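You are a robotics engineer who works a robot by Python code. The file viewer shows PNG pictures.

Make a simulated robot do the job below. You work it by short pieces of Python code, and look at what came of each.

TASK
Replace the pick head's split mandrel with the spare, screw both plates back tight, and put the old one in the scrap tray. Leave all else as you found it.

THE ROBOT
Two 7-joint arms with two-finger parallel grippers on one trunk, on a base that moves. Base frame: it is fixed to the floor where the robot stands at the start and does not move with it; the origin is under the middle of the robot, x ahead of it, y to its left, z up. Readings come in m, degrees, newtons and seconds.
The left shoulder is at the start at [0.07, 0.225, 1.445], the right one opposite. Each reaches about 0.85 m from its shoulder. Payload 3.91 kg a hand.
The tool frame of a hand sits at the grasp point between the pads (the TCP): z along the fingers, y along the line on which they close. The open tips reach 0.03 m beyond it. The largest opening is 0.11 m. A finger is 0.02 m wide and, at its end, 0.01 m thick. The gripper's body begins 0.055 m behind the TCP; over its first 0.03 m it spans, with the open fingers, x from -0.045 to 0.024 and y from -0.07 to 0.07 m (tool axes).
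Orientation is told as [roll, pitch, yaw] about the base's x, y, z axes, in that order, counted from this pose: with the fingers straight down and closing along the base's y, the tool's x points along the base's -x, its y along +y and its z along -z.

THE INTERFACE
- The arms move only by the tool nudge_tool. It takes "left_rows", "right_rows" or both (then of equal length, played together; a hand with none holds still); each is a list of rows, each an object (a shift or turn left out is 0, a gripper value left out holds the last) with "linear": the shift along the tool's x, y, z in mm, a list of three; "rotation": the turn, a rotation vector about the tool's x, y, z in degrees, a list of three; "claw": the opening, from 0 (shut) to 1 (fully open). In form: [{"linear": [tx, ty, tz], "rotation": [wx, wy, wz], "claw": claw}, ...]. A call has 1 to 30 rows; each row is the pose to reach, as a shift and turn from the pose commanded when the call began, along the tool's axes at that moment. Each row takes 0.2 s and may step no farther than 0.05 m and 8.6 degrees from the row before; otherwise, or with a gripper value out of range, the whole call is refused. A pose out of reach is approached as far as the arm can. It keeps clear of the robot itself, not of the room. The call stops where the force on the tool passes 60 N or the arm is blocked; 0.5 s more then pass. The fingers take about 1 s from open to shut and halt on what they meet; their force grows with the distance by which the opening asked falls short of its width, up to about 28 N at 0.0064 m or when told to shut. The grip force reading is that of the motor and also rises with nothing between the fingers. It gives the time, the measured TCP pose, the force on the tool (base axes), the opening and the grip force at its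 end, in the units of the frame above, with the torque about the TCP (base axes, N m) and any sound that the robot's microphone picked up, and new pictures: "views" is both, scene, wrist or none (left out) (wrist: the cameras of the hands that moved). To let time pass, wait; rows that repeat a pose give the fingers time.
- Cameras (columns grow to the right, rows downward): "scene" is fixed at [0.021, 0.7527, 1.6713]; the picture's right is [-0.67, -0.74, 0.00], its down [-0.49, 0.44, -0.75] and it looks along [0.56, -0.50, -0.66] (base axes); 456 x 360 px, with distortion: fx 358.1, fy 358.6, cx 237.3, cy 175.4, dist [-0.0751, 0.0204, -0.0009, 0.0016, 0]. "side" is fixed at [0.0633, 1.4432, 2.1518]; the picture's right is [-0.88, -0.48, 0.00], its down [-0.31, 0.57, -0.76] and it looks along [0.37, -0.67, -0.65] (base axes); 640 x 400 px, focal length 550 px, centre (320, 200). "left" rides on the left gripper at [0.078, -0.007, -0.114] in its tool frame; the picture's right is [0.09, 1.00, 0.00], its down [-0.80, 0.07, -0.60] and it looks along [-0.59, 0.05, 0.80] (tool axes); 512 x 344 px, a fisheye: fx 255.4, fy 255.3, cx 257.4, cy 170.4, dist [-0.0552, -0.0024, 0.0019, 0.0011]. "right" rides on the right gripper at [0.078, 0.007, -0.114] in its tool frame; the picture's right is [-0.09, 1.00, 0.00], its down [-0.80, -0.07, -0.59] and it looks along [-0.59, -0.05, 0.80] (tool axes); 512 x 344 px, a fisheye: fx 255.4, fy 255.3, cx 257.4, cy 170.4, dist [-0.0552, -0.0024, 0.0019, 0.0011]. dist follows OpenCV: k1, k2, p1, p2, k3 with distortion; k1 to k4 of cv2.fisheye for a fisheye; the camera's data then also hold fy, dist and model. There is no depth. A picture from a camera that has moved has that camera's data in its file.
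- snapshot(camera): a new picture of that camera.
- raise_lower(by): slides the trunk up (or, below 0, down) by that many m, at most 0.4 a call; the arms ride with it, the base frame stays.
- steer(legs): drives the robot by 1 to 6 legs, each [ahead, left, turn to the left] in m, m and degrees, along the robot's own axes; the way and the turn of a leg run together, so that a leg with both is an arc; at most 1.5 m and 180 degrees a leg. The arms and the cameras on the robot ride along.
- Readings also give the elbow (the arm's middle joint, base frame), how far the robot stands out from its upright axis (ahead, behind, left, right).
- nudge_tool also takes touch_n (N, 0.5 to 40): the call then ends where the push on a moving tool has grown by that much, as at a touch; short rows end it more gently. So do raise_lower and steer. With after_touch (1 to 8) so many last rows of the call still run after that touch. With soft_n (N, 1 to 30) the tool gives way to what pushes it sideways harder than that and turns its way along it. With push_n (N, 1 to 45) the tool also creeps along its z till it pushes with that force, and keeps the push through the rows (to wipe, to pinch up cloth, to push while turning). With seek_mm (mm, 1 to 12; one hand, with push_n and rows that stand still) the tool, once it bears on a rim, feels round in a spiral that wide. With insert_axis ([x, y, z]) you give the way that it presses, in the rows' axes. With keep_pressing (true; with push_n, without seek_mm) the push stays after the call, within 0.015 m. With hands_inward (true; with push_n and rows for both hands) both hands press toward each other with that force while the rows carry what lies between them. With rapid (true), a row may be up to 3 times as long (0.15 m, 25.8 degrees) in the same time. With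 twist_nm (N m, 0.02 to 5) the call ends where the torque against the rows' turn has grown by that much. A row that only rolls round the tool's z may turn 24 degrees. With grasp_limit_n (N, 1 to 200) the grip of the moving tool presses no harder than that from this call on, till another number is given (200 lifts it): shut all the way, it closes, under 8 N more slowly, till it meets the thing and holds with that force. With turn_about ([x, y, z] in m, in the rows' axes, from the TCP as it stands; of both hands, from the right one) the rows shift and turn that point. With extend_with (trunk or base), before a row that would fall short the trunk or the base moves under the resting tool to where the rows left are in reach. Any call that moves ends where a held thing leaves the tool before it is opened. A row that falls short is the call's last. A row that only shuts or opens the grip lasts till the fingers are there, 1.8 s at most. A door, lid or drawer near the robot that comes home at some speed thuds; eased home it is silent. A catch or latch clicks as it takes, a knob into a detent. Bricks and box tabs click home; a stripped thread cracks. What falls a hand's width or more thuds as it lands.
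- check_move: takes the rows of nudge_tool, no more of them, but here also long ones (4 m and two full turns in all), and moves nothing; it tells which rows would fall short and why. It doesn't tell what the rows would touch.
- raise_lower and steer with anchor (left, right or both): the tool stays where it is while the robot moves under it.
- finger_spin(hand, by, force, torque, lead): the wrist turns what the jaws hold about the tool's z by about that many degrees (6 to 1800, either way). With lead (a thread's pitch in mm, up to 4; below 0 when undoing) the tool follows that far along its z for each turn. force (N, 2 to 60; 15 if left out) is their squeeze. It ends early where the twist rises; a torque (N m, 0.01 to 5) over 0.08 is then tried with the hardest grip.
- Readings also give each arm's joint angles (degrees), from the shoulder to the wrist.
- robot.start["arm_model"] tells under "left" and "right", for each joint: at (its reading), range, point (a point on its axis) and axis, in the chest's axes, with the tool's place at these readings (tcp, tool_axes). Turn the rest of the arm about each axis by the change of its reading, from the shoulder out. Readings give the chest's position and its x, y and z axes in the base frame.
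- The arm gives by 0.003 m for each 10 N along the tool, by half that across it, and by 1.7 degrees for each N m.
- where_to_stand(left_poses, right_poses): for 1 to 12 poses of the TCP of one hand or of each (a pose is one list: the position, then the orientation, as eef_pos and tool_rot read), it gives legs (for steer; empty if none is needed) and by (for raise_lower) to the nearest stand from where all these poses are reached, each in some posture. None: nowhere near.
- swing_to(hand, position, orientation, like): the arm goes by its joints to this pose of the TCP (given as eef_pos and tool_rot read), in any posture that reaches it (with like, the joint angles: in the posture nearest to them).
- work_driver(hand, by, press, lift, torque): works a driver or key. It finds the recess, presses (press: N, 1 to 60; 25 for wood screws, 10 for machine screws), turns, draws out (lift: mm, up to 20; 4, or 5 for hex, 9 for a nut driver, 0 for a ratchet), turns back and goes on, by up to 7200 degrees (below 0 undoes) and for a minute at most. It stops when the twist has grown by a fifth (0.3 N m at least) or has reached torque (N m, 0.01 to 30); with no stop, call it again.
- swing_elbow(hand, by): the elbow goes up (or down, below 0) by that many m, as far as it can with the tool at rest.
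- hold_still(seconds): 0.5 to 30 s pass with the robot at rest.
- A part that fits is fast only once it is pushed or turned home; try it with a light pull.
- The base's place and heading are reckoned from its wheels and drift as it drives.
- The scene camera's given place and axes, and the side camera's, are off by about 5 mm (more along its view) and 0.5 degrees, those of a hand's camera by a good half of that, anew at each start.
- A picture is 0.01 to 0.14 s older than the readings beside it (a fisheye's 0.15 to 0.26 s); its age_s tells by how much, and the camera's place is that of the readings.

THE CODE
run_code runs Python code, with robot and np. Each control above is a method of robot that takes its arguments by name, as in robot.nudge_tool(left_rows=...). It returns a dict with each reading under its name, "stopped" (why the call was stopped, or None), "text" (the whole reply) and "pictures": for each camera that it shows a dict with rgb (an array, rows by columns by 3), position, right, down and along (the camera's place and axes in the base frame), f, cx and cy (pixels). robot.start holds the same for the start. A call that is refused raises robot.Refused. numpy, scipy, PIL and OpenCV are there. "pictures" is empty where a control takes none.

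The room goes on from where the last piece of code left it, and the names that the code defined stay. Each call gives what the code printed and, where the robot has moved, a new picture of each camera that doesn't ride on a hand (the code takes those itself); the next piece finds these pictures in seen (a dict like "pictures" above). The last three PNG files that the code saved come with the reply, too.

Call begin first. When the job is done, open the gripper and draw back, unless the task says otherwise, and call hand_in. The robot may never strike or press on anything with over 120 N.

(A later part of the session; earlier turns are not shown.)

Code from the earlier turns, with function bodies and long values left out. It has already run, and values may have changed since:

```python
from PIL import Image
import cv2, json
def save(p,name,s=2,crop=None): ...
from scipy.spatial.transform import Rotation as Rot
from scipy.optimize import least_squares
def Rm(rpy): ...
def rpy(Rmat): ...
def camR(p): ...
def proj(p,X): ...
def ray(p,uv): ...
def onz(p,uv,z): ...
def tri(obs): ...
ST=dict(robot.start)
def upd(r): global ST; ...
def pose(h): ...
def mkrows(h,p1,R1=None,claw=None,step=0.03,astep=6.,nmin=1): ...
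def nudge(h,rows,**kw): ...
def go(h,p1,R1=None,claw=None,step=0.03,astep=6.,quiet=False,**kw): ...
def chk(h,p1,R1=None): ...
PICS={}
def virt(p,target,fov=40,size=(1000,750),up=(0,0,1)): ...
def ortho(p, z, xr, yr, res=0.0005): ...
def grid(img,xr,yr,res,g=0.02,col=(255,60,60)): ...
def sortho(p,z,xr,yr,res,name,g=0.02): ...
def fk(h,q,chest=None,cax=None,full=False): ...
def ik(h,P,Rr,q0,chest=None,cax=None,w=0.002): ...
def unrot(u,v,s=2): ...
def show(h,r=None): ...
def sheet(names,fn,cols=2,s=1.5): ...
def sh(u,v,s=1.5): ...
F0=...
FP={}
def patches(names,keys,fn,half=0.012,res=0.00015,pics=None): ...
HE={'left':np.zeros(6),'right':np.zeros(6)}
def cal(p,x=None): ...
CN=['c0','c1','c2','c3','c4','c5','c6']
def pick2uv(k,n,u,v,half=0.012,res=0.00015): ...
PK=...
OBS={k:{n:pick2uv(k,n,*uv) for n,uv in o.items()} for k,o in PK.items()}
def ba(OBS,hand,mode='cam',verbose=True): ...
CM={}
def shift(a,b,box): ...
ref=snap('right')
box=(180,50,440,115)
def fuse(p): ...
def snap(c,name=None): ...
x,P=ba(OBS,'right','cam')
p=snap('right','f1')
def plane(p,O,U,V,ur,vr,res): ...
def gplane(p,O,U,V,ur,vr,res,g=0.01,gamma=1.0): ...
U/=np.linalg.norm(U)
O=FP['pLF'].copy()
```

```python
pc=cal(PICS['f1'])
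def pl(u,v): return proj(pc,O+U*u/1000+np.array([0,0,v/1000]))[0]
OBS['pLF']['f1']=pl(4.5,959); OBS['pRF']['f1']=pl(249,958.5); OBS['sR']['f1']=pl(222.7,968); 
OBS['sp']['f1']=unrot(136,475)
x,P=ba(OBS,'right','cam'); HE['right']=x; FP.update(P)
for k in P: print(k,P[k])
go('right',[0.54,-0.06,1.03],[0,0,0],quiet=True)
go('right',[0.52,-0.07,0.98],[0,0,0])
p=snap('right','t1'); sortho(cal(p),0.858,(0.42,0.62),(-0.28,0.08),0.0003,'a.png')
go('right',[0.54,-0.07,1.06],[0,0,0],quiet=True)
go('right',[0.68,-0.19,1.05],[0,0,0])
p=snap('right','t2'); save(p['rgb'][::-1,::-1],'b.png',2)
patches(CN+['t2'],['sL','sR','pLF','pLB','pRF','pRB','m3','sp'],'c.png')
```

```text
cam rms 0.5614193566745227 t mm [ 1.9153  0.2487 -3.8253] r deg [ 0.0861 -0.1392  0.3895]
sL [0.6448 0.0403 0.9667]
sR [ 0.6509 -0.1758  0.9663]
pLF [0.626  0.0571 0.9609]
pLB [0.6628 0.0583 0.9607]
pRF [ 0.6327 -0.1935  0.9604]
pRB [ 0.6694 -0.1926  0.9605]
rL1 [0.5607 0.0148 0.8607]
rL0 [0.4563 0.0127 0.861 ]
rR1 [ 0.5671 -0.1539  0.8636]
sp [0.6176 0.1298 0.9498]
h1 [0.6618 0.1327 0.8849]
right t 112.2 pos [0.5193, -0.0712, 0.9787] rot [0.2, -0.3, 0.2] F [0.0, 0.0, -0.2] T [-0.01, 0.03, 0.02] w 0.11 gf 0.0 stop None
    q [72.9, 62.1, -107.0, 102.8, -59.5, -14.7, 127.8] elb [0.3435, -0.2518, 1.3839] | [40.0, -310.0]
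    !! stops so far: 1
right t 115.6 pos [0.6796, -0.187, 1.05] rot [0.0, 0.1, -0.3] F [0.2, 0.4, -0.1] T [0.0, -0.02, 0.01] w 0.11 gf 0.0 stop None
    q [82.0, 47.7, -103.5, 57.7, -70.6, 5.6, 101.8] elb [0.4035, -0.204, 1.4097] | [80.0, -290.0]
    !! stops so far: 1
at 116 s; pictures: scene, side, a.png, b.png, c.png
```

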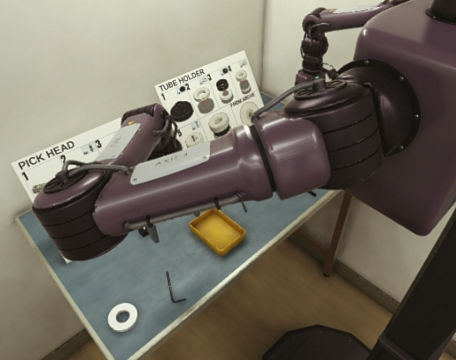

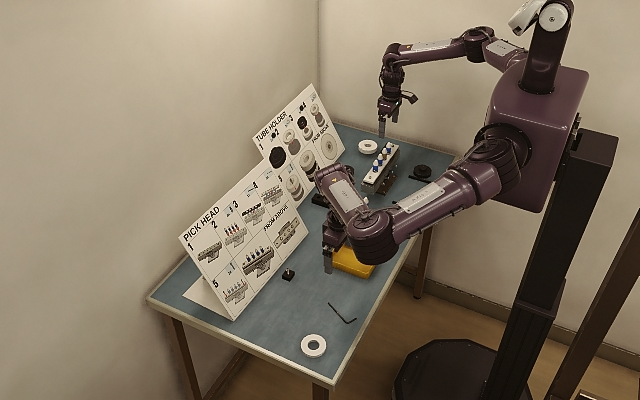

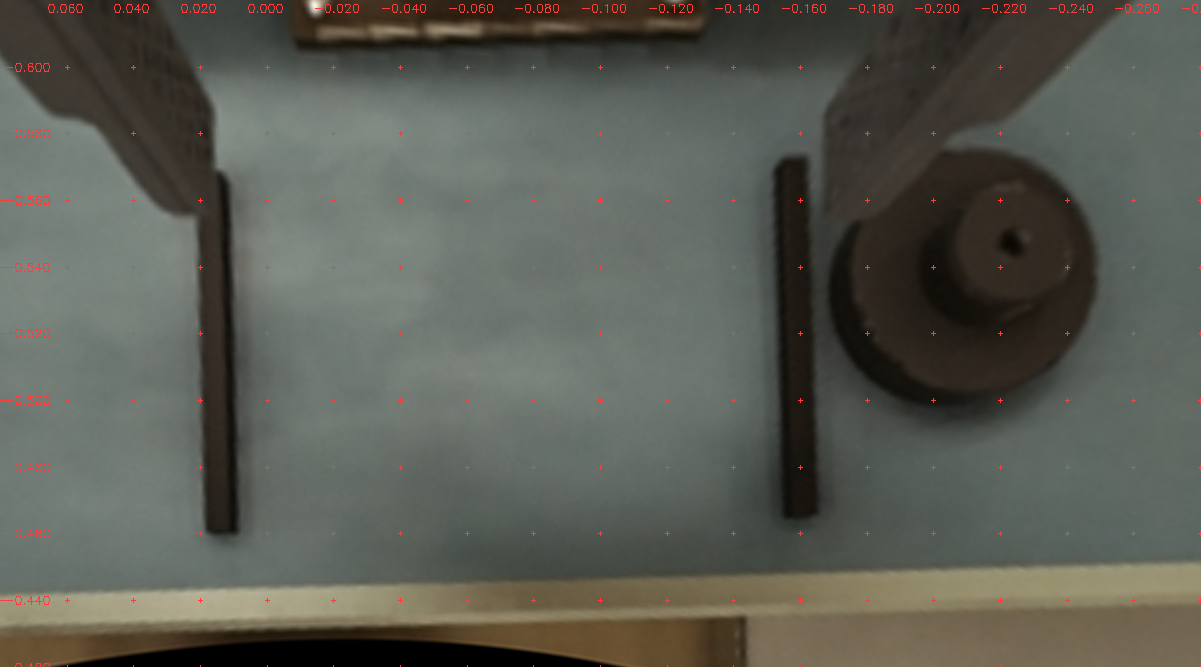

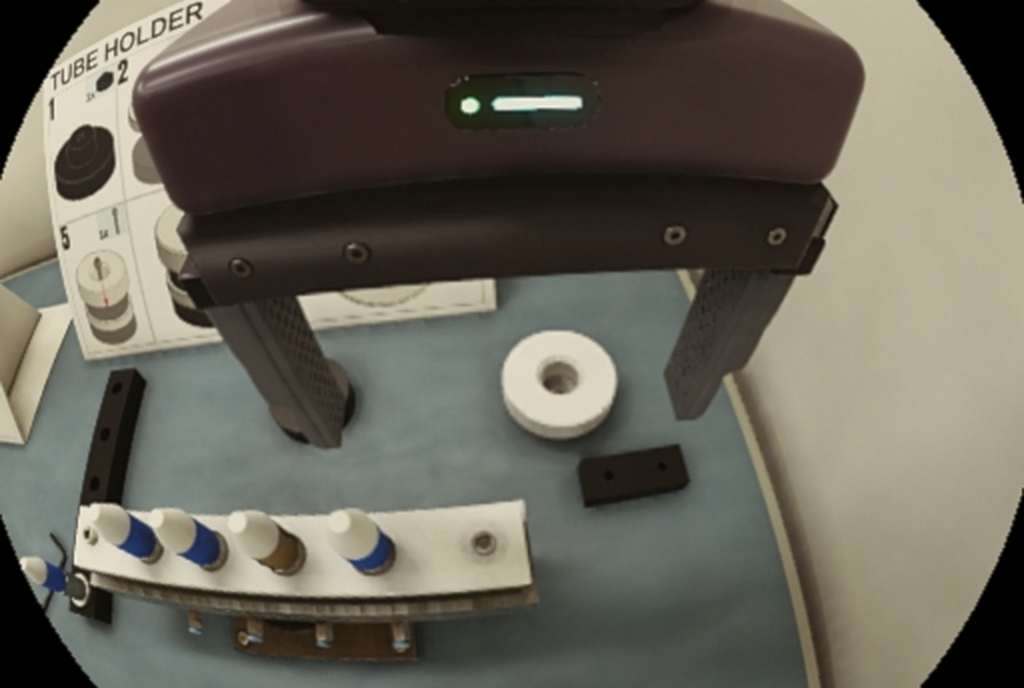

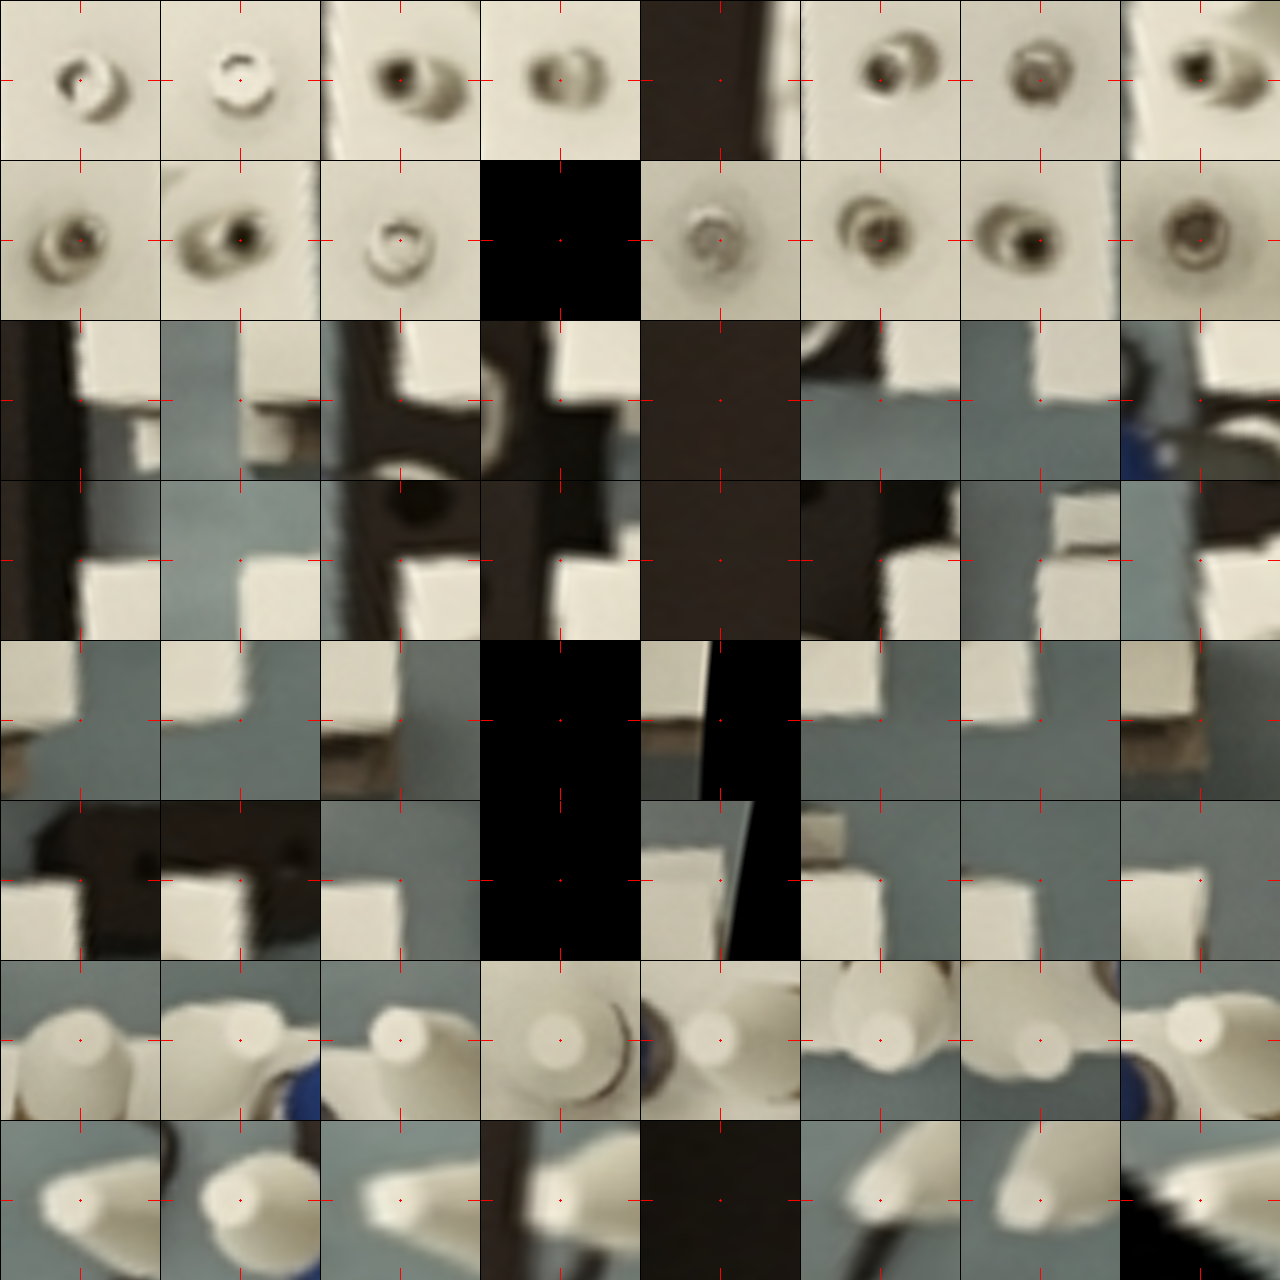

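```python
go('right',[0.62,0.0,1.07],[0,0,0],quiet=True)
go('right',[0.62,0.17,1.02],[0,0,0]); snap('right','k1')
go('right',[0.59,0.19,1.01],[0,0,90],astep=8); snap('right','k2')
go('right',[0.58,0.0,1.07],[0,0,0],astep=8,quiet=True)
go('right',[0.54,-0.1,1.07],[0,0,0])
LV=[('l1',[0.62,0.27,1.02],[0,0,0]),('l2',[0.63,0.20,1.02],[0,0,-30]),('l3',[0.60,0.17,1.03],[0,0,-90]),('l4',[0.58,0.22,1.0],[0,-35,-60]),('l5',[0.59,0.20,1.02],[0,0,-150])]
for n,P,o in LV:
    r=go('left',P,o,astep=8)
    if r['stopped']: break
    snap('left',n)
sheet(['k1','k2']+[v[0] for v in LV if v[0] in PICS],'a.png')
```

```text
right t 120.3 pos [0.6198, 0.1713, 1.0196] rot [0.1, -0.1, 0.1] F [0.2, -0.2, 0.2] T [-0.01, -0.04, 0.02] w 0.11 gf 0.1 stop None
    q [77.2, 17.0, -101.0, 75.7, -72.3, -8.5, 148.4] elb [0.4712, -0.0663, 1.3723] | [30.0, -340.0]
    !! stops so far: 1
right t 123.6 pos [0.5878, 0.1868, 1.0103] rot [0.0, 0.0, 90.1] F [0.5, -1.0, -0.3] T [0.0, 0.01, 0.01] w 0.11 gf 0.0 stop None
    q [85.7, 13.2, -116.4, 83.2, -62.2, -1.2, 70.7] elb [0.488, -0.0459, 1.41] | [110.0, -260.0]
    !! stops so far: 1
right t 128.9 pos [0.5385, -0.1025, 1.0732] rot [0.2, 0.0, 0.2] F [0.2, -0.5, -0.5] T [0.01, 0.02, 0.02] w 0.11 gf 0.2 stop None
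    q [86.9, 68.1, -107.1, 106.9, -70.9, -6.8, 127.7] elb [0.321, -0.2691, 1.4353] | [40.0, -300.0]
    !! stops so far: 1
left t 131.1 pos [0.621, 0.2692, 1.0208] rot [-0.2, 0.0, 0.0] F [0.0, 0.0, -0.5] T [-0.02, -0.04, 0.06] w 0.1098 gf 0.1 stop None
    q [75.7, 14.0, -98.8, 72.4, -73.7, -9.7, 148.1] elb [0.4739, 0.5052, 1.3648] | [350.0, -30.0]
    !! stops so far: 1
left t 133.5 pos [0.6281, 0.203, 1.02] rot [0.2, 0.0, -30.1] F [-0.8, 0.3, 1.0] T [-0.03, 0.02, -0.03] w 0.1098 gf 0.1 stop None
    q [77.8, 0.6, -103.6, 60.6, -72.1, -4.3, 120.6] elb [0.4838, 0.4347, 1.3741] | [320.0, -60.0]
    !! stops so far: 1
left t 136.2 pos [0.5998, 0.1699, 1.0305] rot [0.0, -0.3, -90.1] F [-0.7, 0.4, 0.5] T [0.02, 0.0, -0.01] w 0.1098 gf 0.2 stop None
    q [85.8, -3.6, -113.6, 68.3, -66.3, 4.4, 73.7] elb [0.4858, 0.416, 1.4104] | [270.0, -110.0]
    !! stops so far: 1
left t 138.4 pos [0.5804, 0.2205, 1.0014] rot [0.2, -34.8, -60.3] F [0.3, -0.7, 0.6] T [0.0, 0.01, 0.03] w 0.1098 gf 0.0 stop None
    q [71.0, 33.7, -110.1, 99.7, -24.7, -19.0, 80.5] elb [0.4347, 0.6064, 1.3472] | [280.0, -170.0]
    !! stops so far: 1
left t 141.8 pos [0.59, 0.2008, 1.019] rot [-0.1, -0.2, -149.9] F [-0.7, -0.4, -0.2] T [0.03, 0.01, 0.03] w 0.1098 gf 0.0 stop None
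    q [92.9, -3.3, -128.1, 76.5, -53.0, 11.3, 22.7] elb [0.4882, 0.4206, 1.4521] | [210.0, -170.0]
    !! stops so far: 1
at 142 s; pictures: scene, side
```

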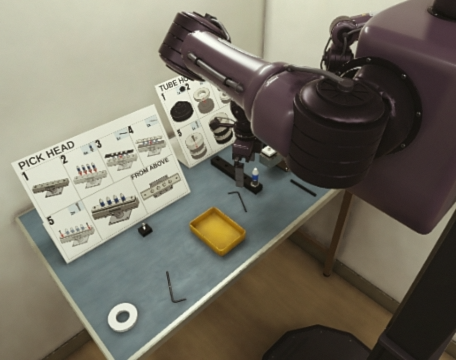

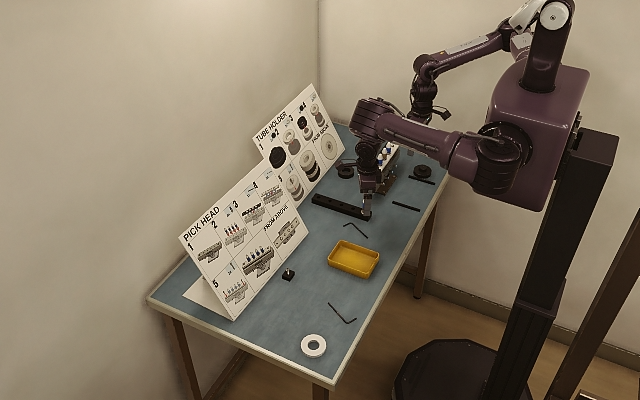

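```python
LN=[v[0] for v in LV]
CM['left']=(np.mean([PICS[n]['R'].T@(PICS[n]['position']-PICS[n]['tcp']) for n in LN],0),Rot.from_matrix([PICS[n]['R'].T@camR(PICS[n]) for n in LN]).mean().as_matrix())
print(CM)
for n in LN: fuse(PICS[n])
FP['kd']=np.array([0.600,0.198,0.862]); FP['kL']=np.array([0.556,0.219,0.860]); FP['kS']=np.array([0.657,0.207,0.860]); FP['kB']=np.array([0.643,0.180,0.860])
FP['h2']=FP['h1']+[0.045,0.001,0]
patches(['k1','k2','c1']+LN,['kd','kL','kS','kB','sp','h1','h2','sL'],'a.png')
```

```text
{'right': (array([ 0.0786,  0.0073, -0.114 ]), array([[-0.0878, -0.8007, -0.5926],
       [ 0.9961, -0.0709, -0.0519],
       [-0.0004, -0.5949,  0.8038]])), 'left': (array([ 0.0787, -0.0068, -0.1142]), array([[ 0.0883, -0.8013, -0.5917],
       [ 0.9961,  0.0708,  0.0528],
       [-0.0004, -0.594 ,  0.8044]]))}
at 142 s; pictures: a.png
```

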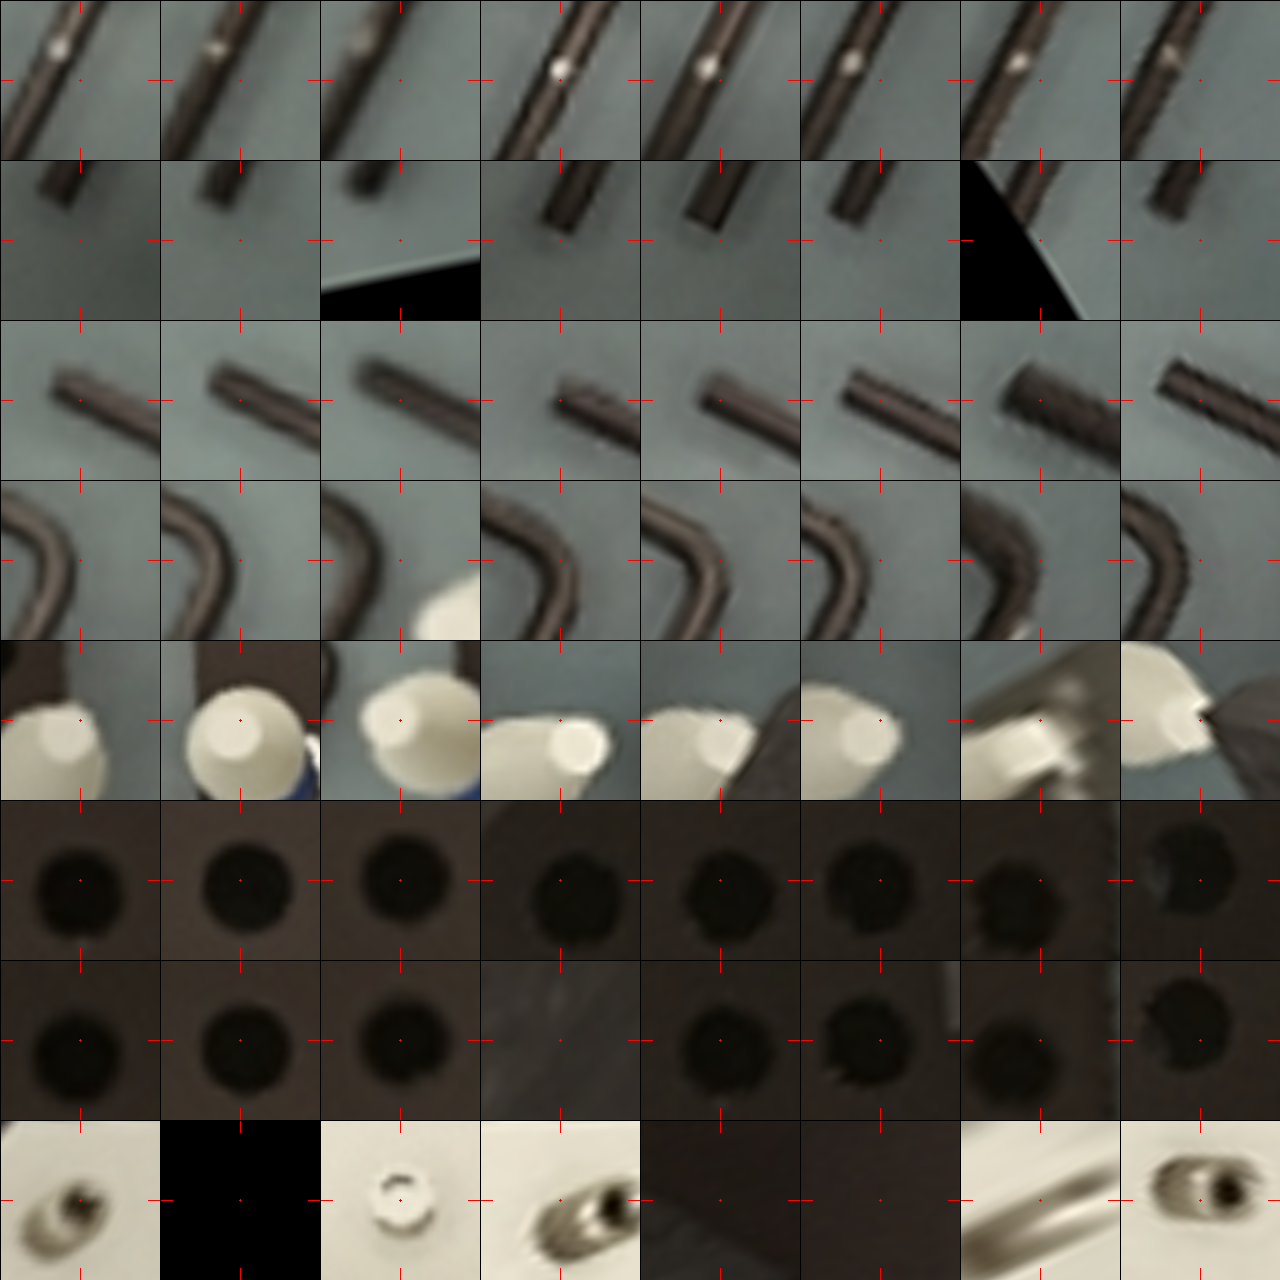

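```python
cols=['k1','k2','c1']+LN
PK={'kd':[(59,48),(56,48),(41,41),(80,69),(68,67),(52,63),(58,62),(49,55)],
'kL':[(54,43),(58,45),(45,33),(77,69),(63,65),(47,60),None,(46,56)],
'kS':[(57,62),(54,58),(42,52),(81,75),(66,68),(49,63),(54,65),(47,53)],
'sp':[(67,96),(72,94),(69,81),(98,105),(85,101),(70,99),None,(68,82)],
'h1':[(79,94),(87,87),(85,78),(97,100),(89,96),(71,87),(58,105),(71,69)],
'h2':[(77,97),(86,89),(84,81),None,(87,90),(69,82),(53,103),(67,64)],
'sL':[(80,85),None,None,(132,88),None,None,None,(107,72)]}
for k,l in PK.items():
    for n,uv in zip(cols,l):
        if uv: OBS.setdefault(k,{})[n]=pick2uv(k,n,*uv)
for k,uv in {'sL':(76,69),'sR':(77,74),'pLF':(81,83),'pLB':(80,69),'pRB':(85,71)}.items(): pass
def ba2(OBS):
    ks=list(OBS); ns=sorted({n for o in OBS.values() for n in o})
    x0=np.r_[HE['right'],HE['left'],np.concatenate([FP[k] for k in ks]),np.zeros(6*len(ns))]; o=12+3*len(ks)
    def f(x):
        ps={}
        for j,n in enumerate(ns):
            p=PICS[n]; ps[n]=cal(p,(x[:6] if p['hand']=='right' else x[6:12])+x[o+6*j:o+6*j+6])
        r=[]
        for n in ns:
            idx=[i for i,k in enumerate(ks) if n in OBS[k]]
            r.append((proj(ps[n],x[12:o].reshape(-1,3)[idx])-np.array([OBS[ks[i]][n] for i in idx])).ravel()/0.4)
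        v=x[o:].reshape(-1,6); he=x[:12].reshape(2,6)
        return np.r_[np.concatenate(r),(he[:,:3]/0.003).ravel(),(he[:,3:]/np.radians(0.4)).ravel(),(v[:,:3]/0.00045).ravel(),(v[:,3:]/np.radians(0.05)).ravel()]
    s=least_squares(f,x0,loss='soft_l1',f_scale=2,x_scale=0.001)
    m=len(s.fun)-12-6*len(ns); print('rms px',np.sqrt(np.mean(s.fun[:m]**2))*0.4)
    C=np.linalg.inv(s.jac.T@s.jac); sd=np.sqrt(np.diag(C))
    for h,a in(('right',0),('left',6)):
        HE[h]=s.x[a:a+6]; print(h,s.x[a:a+3]*1000,np.degrees(s.x[a+3:a+6]),'sd',sd[a:a+3]*1000)
    for i,k in enumerate(ks): FP[k]=s.x[12+3*i:15+3*i]; print(k,FP[k],sd[12+3*i:15+3*i]*1000)
ba2(OBS)
```

```text
rms px 0.2641706398559401
right [ 2.9991  0.0088 -4.1649] [-0.1686  0.0663  0.1466] sd [0.4985 0.3998 0.7887]
left [-2.8263  1.5504  4.877 ] [-0.0977 -0.064   0.0088] sd [0.6833 0.7559 0.8964]
sL [0.6442 0.0403 0.9674] [0.2545 0.2751 0.744 ]
sR [ 0.6514 -0.1756  0.9669] [0.3467 0.3844 0.7597]
pLF [0.6252 0.0574 0.961 ] [0.2771 0.3318 0.7455]
pLB [0.6621 0.0584 0.9613] [0.2818 0.3802 0.8829]
pRF [ 0.6333 -0.1933  0.9612] [0.4    0.4387 0.754 ]
pRB [ 0.67   -0.1921  0.9616] [0.3993 0.488  0.9079]
rL1 [0.5602 0.014  0.8622] [0.7775 0.6985 1.9635]
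rL0 [0.4563 0.0111 0.8632] [1.3074 0.7294 2.019 ]
rR1 [ 0.5671 -0.1542  0.8644] [0.56   0.5905 1.3673]
sp [0.6159 0.1313 0.9491] [0.2502 0.2708 0.7441]
h1 [0.6609 0.1329 0.8843] [0.3076 0.2953 0.8179]
kd [0.6037 0.201  0.8663] [0.3021 0.298  0.9071]
kL [0.5611 0.2219 0.8637] [0.3263 0.3365 1.1479]
kS [0.6585 0.2101 0.8644] [0.3944 0.316  0.9546]
h2 [0.7061 0.1341 0.8839] [0.4723 0.3452 0.9453]
at 142 s; pictures: none, as the robot has not moved
```

```python
KEY0={k:FP[k].copy() for k in('kL','kd','kS')}
kdir=FP['kd']-FP['kL']; kdir[2]=0; kdir/=np.linalg.norm(kdir); kyaw=np.degrees(np.arctan2(kdir[1],kdir[0])); print(kyaw)
G=FP['kL']+0.022*kdir
go('left',[G[0],G[1],1.02],[0,0,kyaw],claw=0.25,astep=8)
go('left',[G[0],G[1],0.915],[0,0,kyaw],claw=0.25,nmin=1) if False else go('left',[G[0],G[1],0.915],[0,0,kyaw],claw=0.25,step=0.02)
p=snap('left','g1'); save(p['rgb'][::-1,::-1],'a.png',2)
def intool(p,uv,z):
    c=cal(p); X=onz(c,uv,z); return p['R'].T@(X-p['tcp'])*1000
def toolview(p,zt,half=0.05,res=0.0002,g=0.01,cx=0.0,gamma=0.8):
    # plane z_tool = zt ; picture right = -y tool , up = -x tool ; labels in mm: u=-y, v=-x
    return gplane(cal(p),p['tcp']+p['R'][:,2]*zt,-p['R'][:,1],-p['R'][:,0],(-half,half),(-half-cx,half-cx),res,g,gamma)
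Image.fromarray(toolview(p,p['tcp'][2]-0.864,0.08)).save('b.png')
```

```text
-26.097981912134188
left t 145.9 pos [0.58, 0.212, 1.0199] rot [0.1, -0.1, -26.1] F [0.7, 0.1, 0.1] T [-0.01, 0.03, 0.03] w 0.0272 gf 0.2 stop None
    q [77.6, 6.8, -103.8, 75.9, -72.1, -8.5, 133.2] elb [0.4846, 0.4694, 1.3753] | [330.0, -40.0]
    !! stops so far: 1
left t 147.6 pos [0.5803, 0.2119, 0.9146] rot [-0.1, 0.0, -26.3] F [0.1, -0.2, -0.3] T [-0.01, 0.0, 0.04] w 0.0272 gf 0.0 stop None
    q [67.2, 0.1, -111.1, 58.3, -60.3, -9.0, 123.8] elb [0.4639, 0.4357, 1.3251] | [320.0, -160.0]
    !! stops so far: 1
at 148 s; pictures: scene, side, a.png, b.png
```

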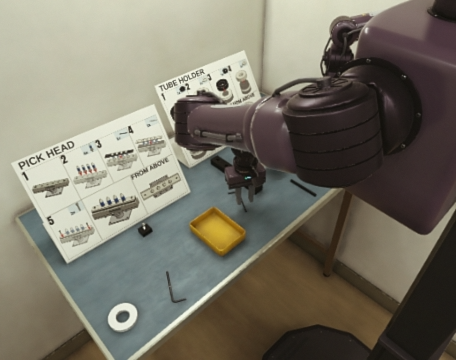

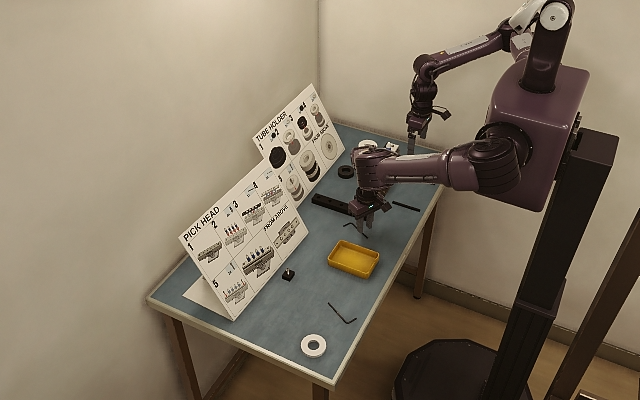

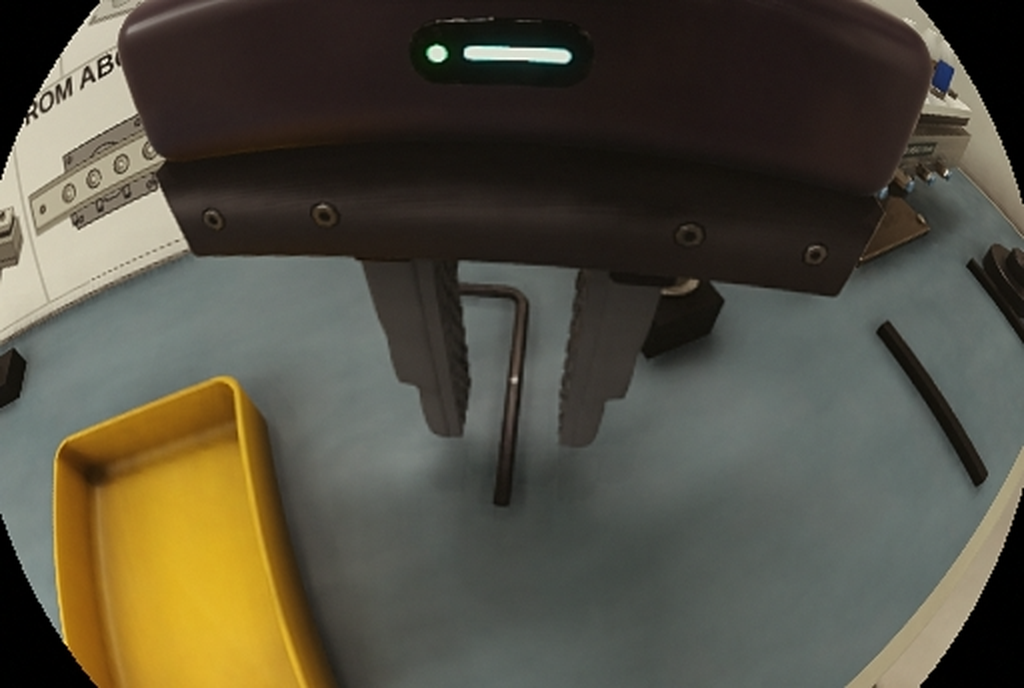

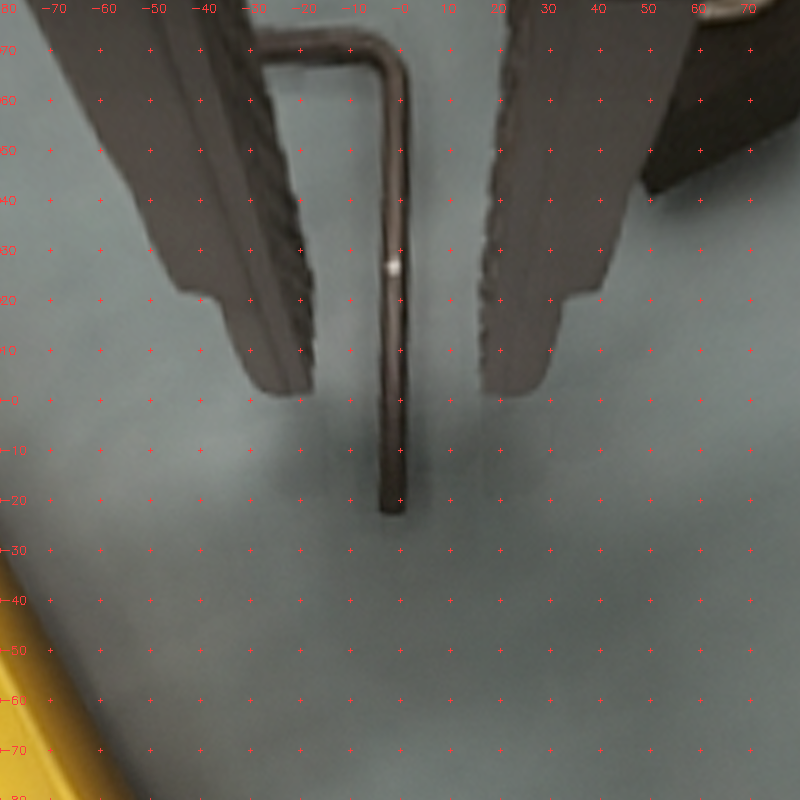

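```python
def rel(h,dw,n=1,claw=None,rot=None,hold=0,quiet=False,**kw):
    # shift dw (mm, base axes), rot (deg rotvec, base axes)
    Rr=pose(h)[1]; d=Rr.T@np.array(dw,float); w=np.zeros(3) if rot is None else Rr.T@np.array(rot,float)
    rows=[dict(linear=(d*i/n).tolist(),rotation=(w*i/n).tolist(),**({} if claw is None else {'claw':claw})) for i in list(range(1,n+1))+[n]*hold]
    r=nudge(h,rows,**kw)
    if not quiet: show(h,r)
    return r
def grip(h,claw,**kw):
    r=nudge(h,[{'claw':claw}]*2,**kw); show(h,r); return r
Rr=pose('left')[1]
rel('left',Rr@[0,1,15],2,claw=0.16)
r=rel('left',[0,0,-16],20,touch_n=3)
```

```text
left t 149.6 pos [0.5811, 0.211, 0.8995] rot [-0.1, -0.3, -26.2] F [-0.3, 0.0, -0.1] T [0.02, -0.02, 0.01] w 0.0173 gf 0.0 stop None
    q [65.5, -0.8, -111.8, 55.4, -58.5, -8.9, 122.2] elb [0.4604, 0.4311, 1.3127] | [320.0, -160.0]
    !! stops so far: 1
left t 153.1 pos [0.5834, 0.2131, 0.8896] rot [-0.1, -0.2, -26.2] F [-1.0, 0.4, 0.1] T [-0.01, 0.05, 0.02] w 0.0173 gf 0.0 stop stopped in row 15 (left hand): the force on the tool changed by as much as was asked; the commanded pose now lies on the row's line, as far along as the tool got
    q [64.3, -1.6, -112.2, 52.9, -57.6, -8.6, 120.8] elb [0.4565, 0.428, 1.31] | [320.0, -160.0]
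    !! stops so far: 1
    !! stopped in row 15 (left hand): the force on the tool changed by as much as was asked; the commanded pose now lies on the row's line, as far along as the tool got
at 153 s; pictures: scene, side
```

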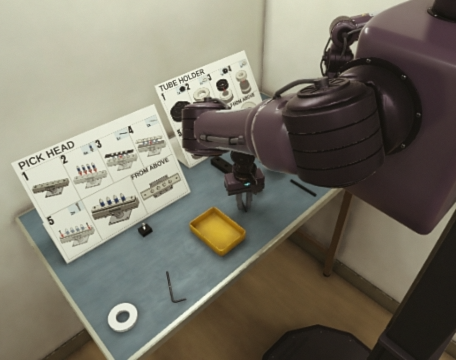

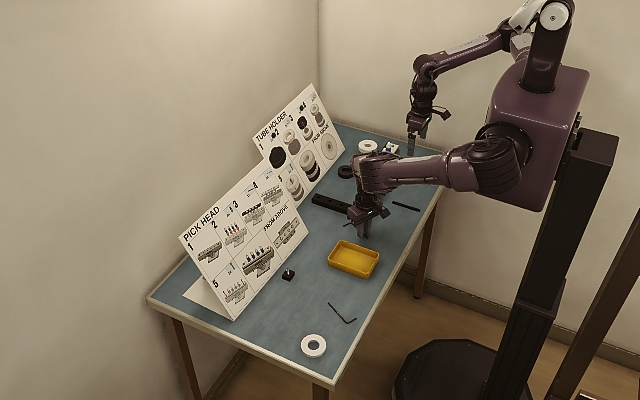

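```python
KEYPICK=pose('left')
rel('left',[0,0,0.4],1,quiet=True)
grip('left',0.0)
p=snap('left','g2'); print(p['tcp']); KEYPICK=(p['tcp'].copy(),p['R'].copy())
a=toolview(p,0.027,0.08,0.0003)
rel('left',[0,0,30],5)
p=snap('left','g3')
Image.fromarray(np.hstack([a,toolview(p,0.027,0.08,0.0003)])).save('b.png')
```

```text
left t 155.5 pos [0.5834, 0.2122, 0.8914] rot [-0.1, -0.3, -26.3] F [-0.1, -1.0, -0.2] T [-0.02, 0.02, 0.0] w 0.0044 gf 27.7 stop None
    q [64.4, -1.8, -112.1, 52.7, -57.8, -8.5, 120.8] elb [0.4564, 0.4274, 1.3118] | [320.0, -160.0]
    !! stops so far: 1
[0.5834 0.2118 0.891 ]
left t 157.4 pos [0.5818, 0.2128, 0.9211] rot [-0.1, -0.3, -26.3] F [0.4, 0.0, -1.2] T [0.05, -0.02, -0.01] w 0.0 gf 19.7 stop None
    q [67.4, 1.3, -109.6, 59.7, -61.2, -10.1, 123.5] elb [0.4608, 0.4428, 1.3221] | [320.0, -160.0]
    !! stops so far: 1
at 158 s; pictures: scene, side, b.png
```

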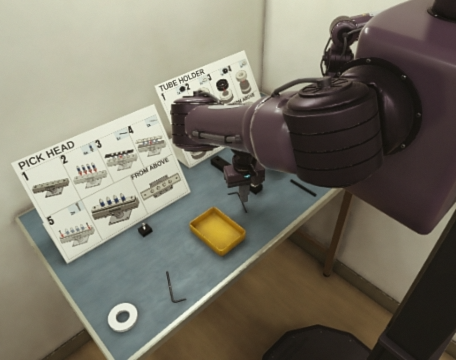

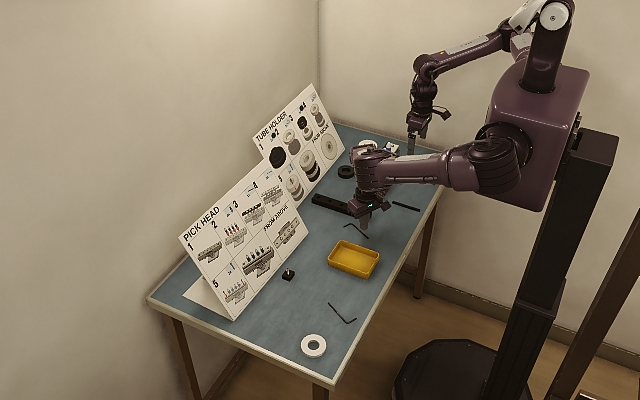

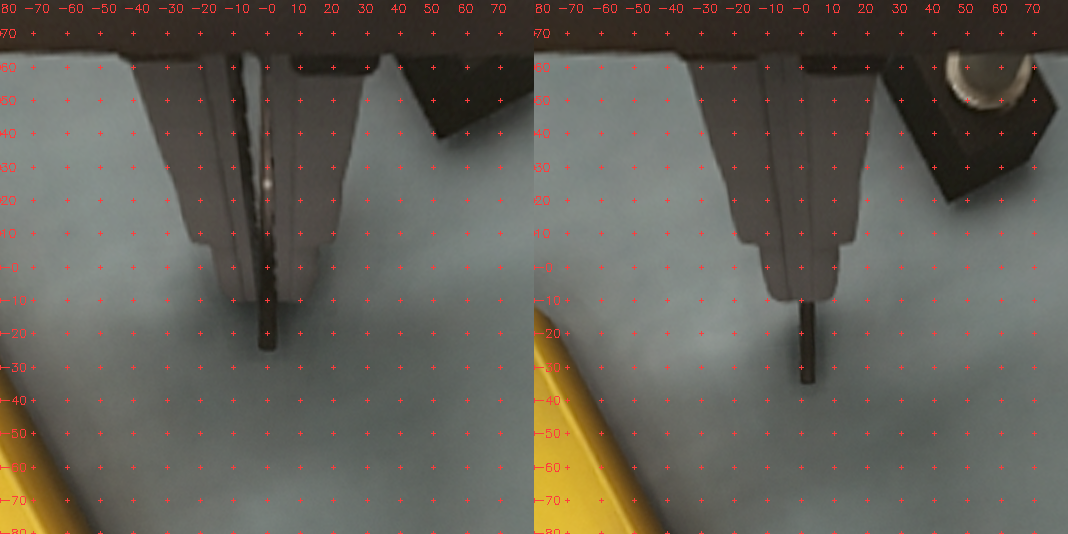

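```python
grip('left',0.25)
p=snap('left','g4')
Image.fromarray(toolview(p,p['tcp'][2]-0.8635,0.08)).save('b.png')
```

```text
left t 159.1 pos [0.5816, 0.2129, 0.9211] rot [-0.1, -0.2, -26.3] F [0.5, -0.9, 0.1] T [-0.01, 0.01, 0.01] w 0.0282 gf 0.2 stop None
    q [67.4, 1.2, -109.6, 59.6, -61.3, -10.0, 123.5] elb [0.4608, 0.4428, 1.3221] | [320.0, -160.0]
    !! stops so far: 1
at 160 s; pictures: scene, side, b.png
```

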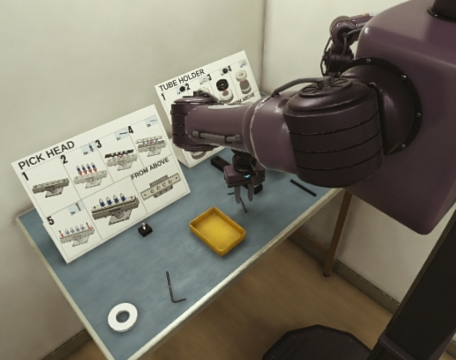

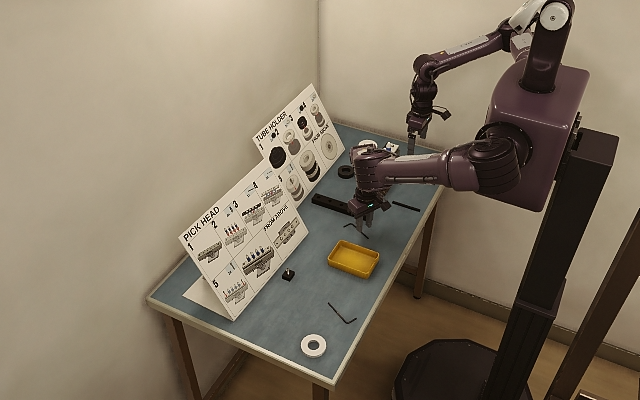

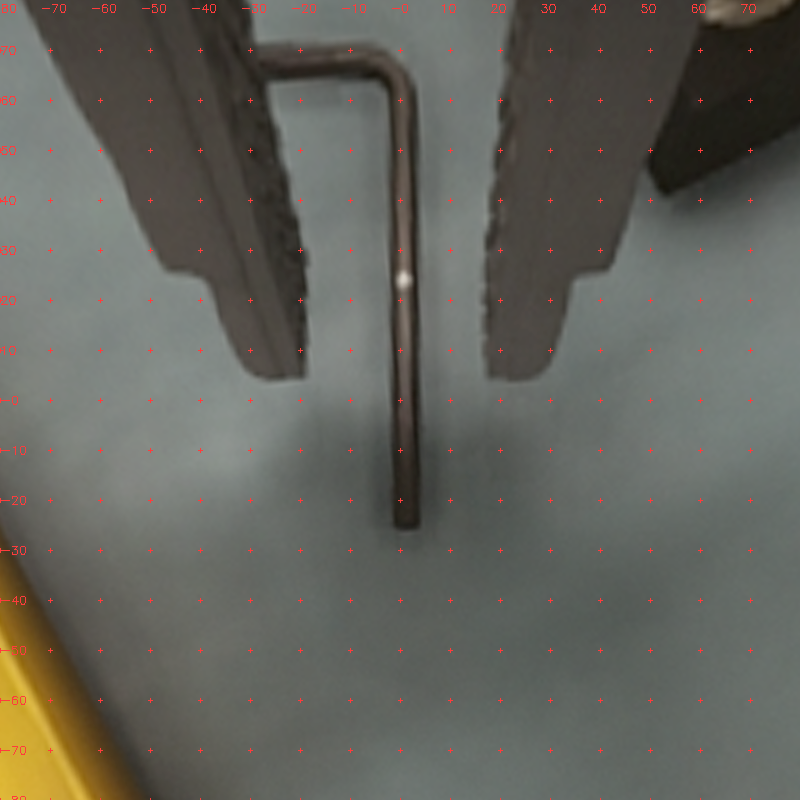

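```python
Rr=pose('left')[1]
rel('left',Rr@[0,-0.5,25],3,claw=0.13,quiet=True)
r=rel('left',[0,0,-10],14,touch_n=3,quiet=True); print(r['stopped'],r['left_eef_pos'])
for i in range(5):
    r=upd(robot.hold_still(seconds=0.6)); print(r['left_eef_pos'],r['left_force'])
    if r['left_force'][2]>1.5: break
    rel('left',[0,0,-0.4],1,quiet=True)
grip('left',0.0,grasp_limit_n=14)
p=snap('left','g2'); print(p['tcp'],ST['left_force'],ST['left_grip_width']); KEYPICK=(p['tcp'].copy(),p['R'].copy())
a=toolview(p,0.027,0.08,0.0003)
rel('left',[0,0,8],4)
p=snap('left','g3'); print(ST['left_grip_width'])
Image.fromarray(np.hstack([a,toolview(p,0.027,0.08,0.0003)])).save('b.png')
```

```text
stopped in row 12 (left hand): the force on the tool changed by as much as was asked; the commanded pose now lies on the row's line, as far along as the tool got [0.5821, 0.2119, 0.8908]
[0.5821, 0.2119, 0.8908] [-0.3, -0.2, -0.1]
[0.5822, 0.2121, 0.8908] [-0.6, -1.6, 2.9]
left t 166.8 pos [0.5825, 0.2131, 0.8901] rot [0.2, -0.1, -26.2] F [0.4, -0.1, 2.1] T [0.04, 0.03, -0.04] w 0.0049 gf 14.7 stop None
    q [63.7, -1.7, -111.0, 52.1, -58.3, -9.4, 119.9] elb [0.4591, 0.4237, 1.3035] | [320.0, -160.0]
    !! stops so far: 1
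[0.5825 0.2132 0.89  ] [0.7, 0.6, 2.6] 0.0049
left t 168.4 pos [0.581, 0.2114, 0.8971] rot [0.1, -0.1, -26.2] F [-0.5, 0.3, -0.4] T [0.03, 0.01, 0.04] w 0.0049 gf 14.6 stop None
    q [64.4, -1.0, -110.3, 54.0, -59.1, -9.9, 120.7] elb [0.4618, 0.4286, 1.3098] | [320.0, -160.0]
    !! stops so far: 1
0.0049
at 169 s; pictures: scene, side, b.png
```

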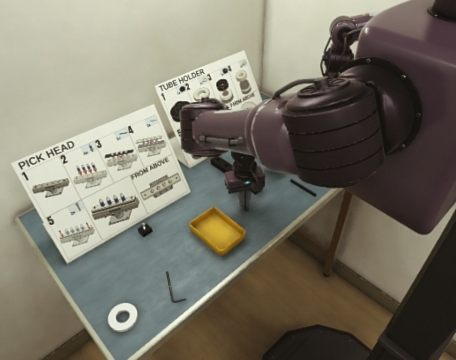

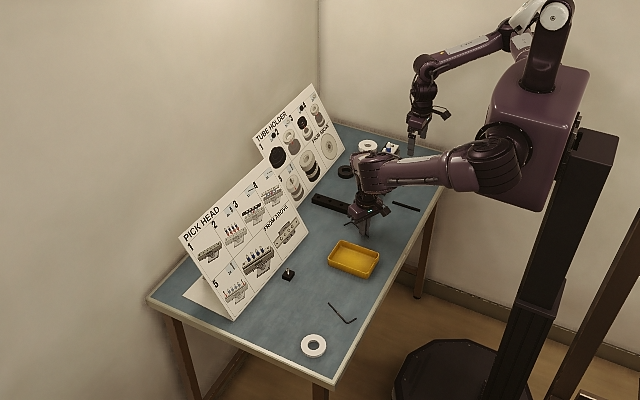

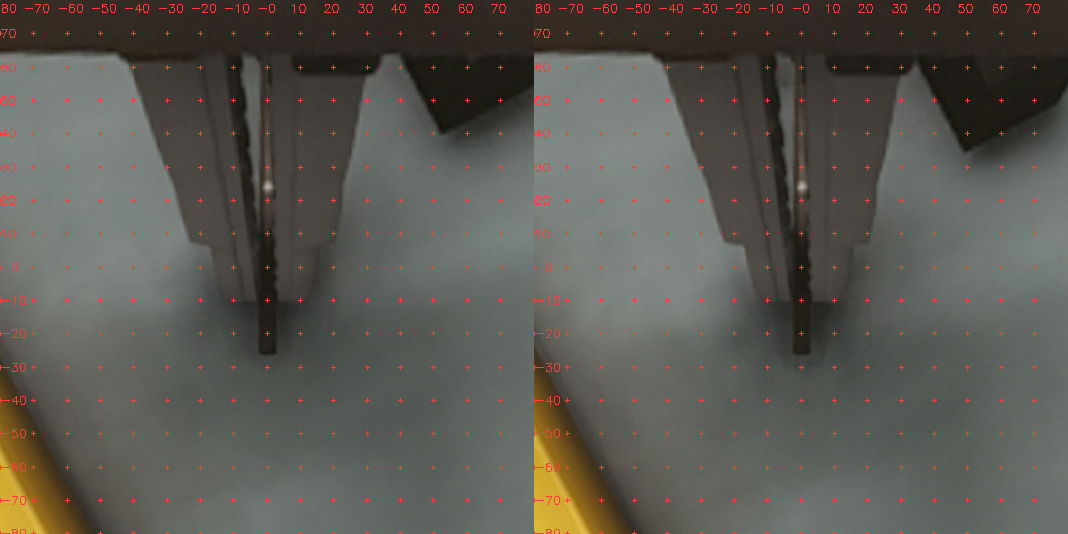

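```python
upd(robot.hold_still(seconds=4))
p=snap('left','g5'); print(ST['left_grip_width'])
a=toolview(p,0.027,0.08,0.0003)
rel('left',[0,0,60],6)
p=snap('left','g6'); print(ST['left_grip_width'])
Image.fromarray(np.hstack([a,toolview(p,0.027,0.08,0.0003)])).save('b.png')
chk('left',[0.55,0.21,1.05],[0,-90,-70])
chk('right',[0.56,0.18,1.17],[0,0,20])
```

```text
0.0049
left t 175.0 pos [0.5826, 0.2134, 0.956] rot [0.1, -0.1, -26.2] F [0.2, -0.5, -0.2] T [0.0, 0.03, -0.03] w 0.0049 gf 14.5 stop None
    q [69.9, 4.2, -105.3, 66.2, -66.4, -12.0, 125.9] elb [0.4724, 0.4558, 1.3371] | [320.0, -170.0]
    !! stops so far: 1
0.0049
every row is in reach
right hand would fall short: row 5, 6 (row 5: the arm would meet the other arm; short by 0.019 m and 1.0 degrees; the last pose is in reach with the trunk moved by -0.15 m; with extend_with the robot looks for a place from which the rows are in reach)
at 175 s; pictures: scene, side, b.png
```

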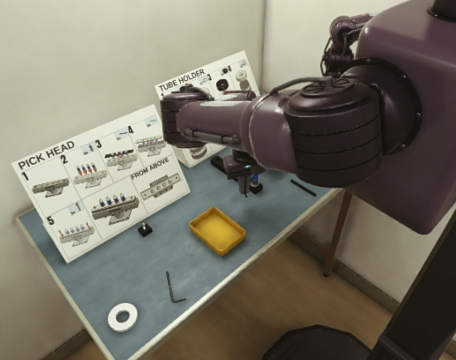

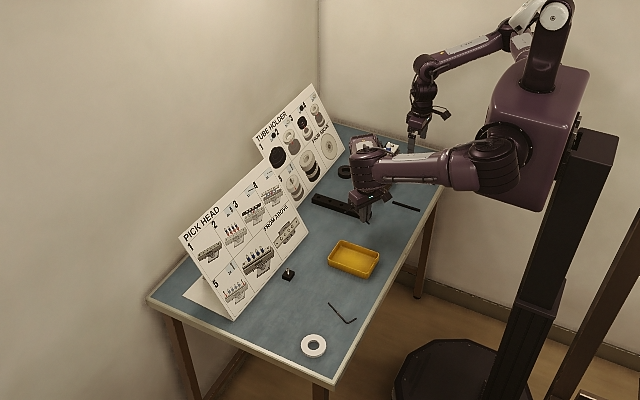

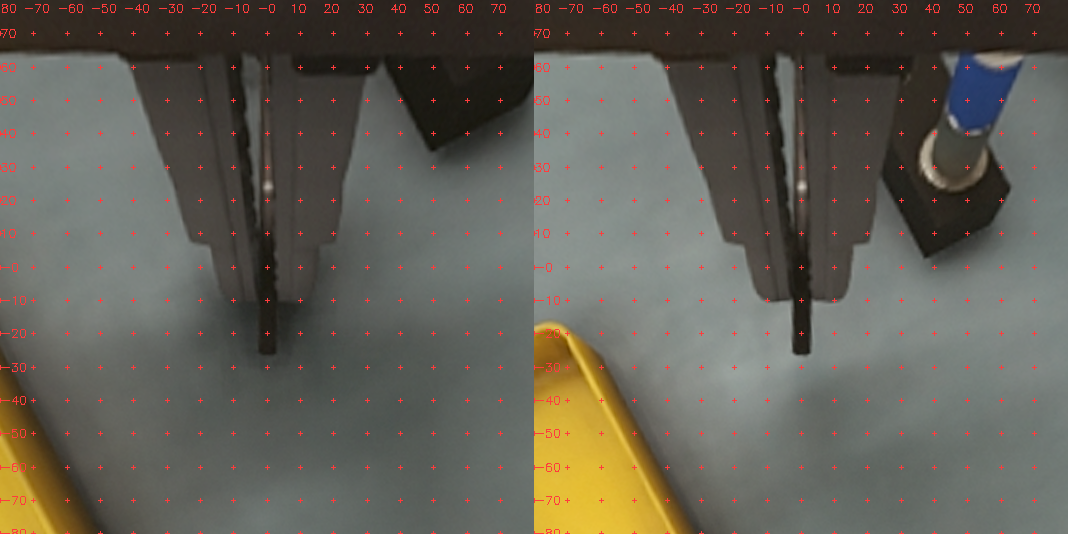

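```python
go('left',[0.56,0.22,1.05],[0,0,-40],step=0.02,quiet=True)
go('left',[0.54,0.21,1.05],[0,-90,-70],step=0.02,astep=4)
pl_,Rl=pose('left')
kc=pl_+Rl@[-0.067,0,0.0273]; print('corner',kc,'short dir',Rl[:,1])
go('right',[0.54,-0.02,1.16],[0,0,100],astep=8,quiet=True)
go('right',[0.54,0.05,1.19],[0,0,200],astep=8)
chk('right',kc+[0,0,0.065],[0,0,200])
```

```text
left t 182.0 pos [0.543, 0.212, 1.0492] rot [21.6, -89.7, -91.5] F [0.4, 0.2, -0.4] T [0.01, -0.01, 0.01] w 0.0049 gf 15.0 stop None
    q [48.8, 39.7, -114.7, 89.7, 38.9, 23.8, 56.3] elb [0.3688, 0.6278, 1.28] | [240.0, -190.0]
    !! stops so far: 1
corner [0.5524 0.186  1.1161] short dir [0.9391 0.3437 0.0019]
right t 188.2 pos [0.5404, 0.0513, 1.1892] rot [0.2, 0.2, -160.1] F [0.8, -0.2, -1.1] T [-0.01, -0.02, 0.01] w 0.11 gf 0.1 stop None
    q [117.6, 42.6, -121.1, 118.6, -70.4, 11.6, -37.3] elb [0.4024, -0.1895, 1.5428] | [210.0, -140.0]
    !! stops so far: 1
every row is in reach
at 188 s; pictures: scene, side
```

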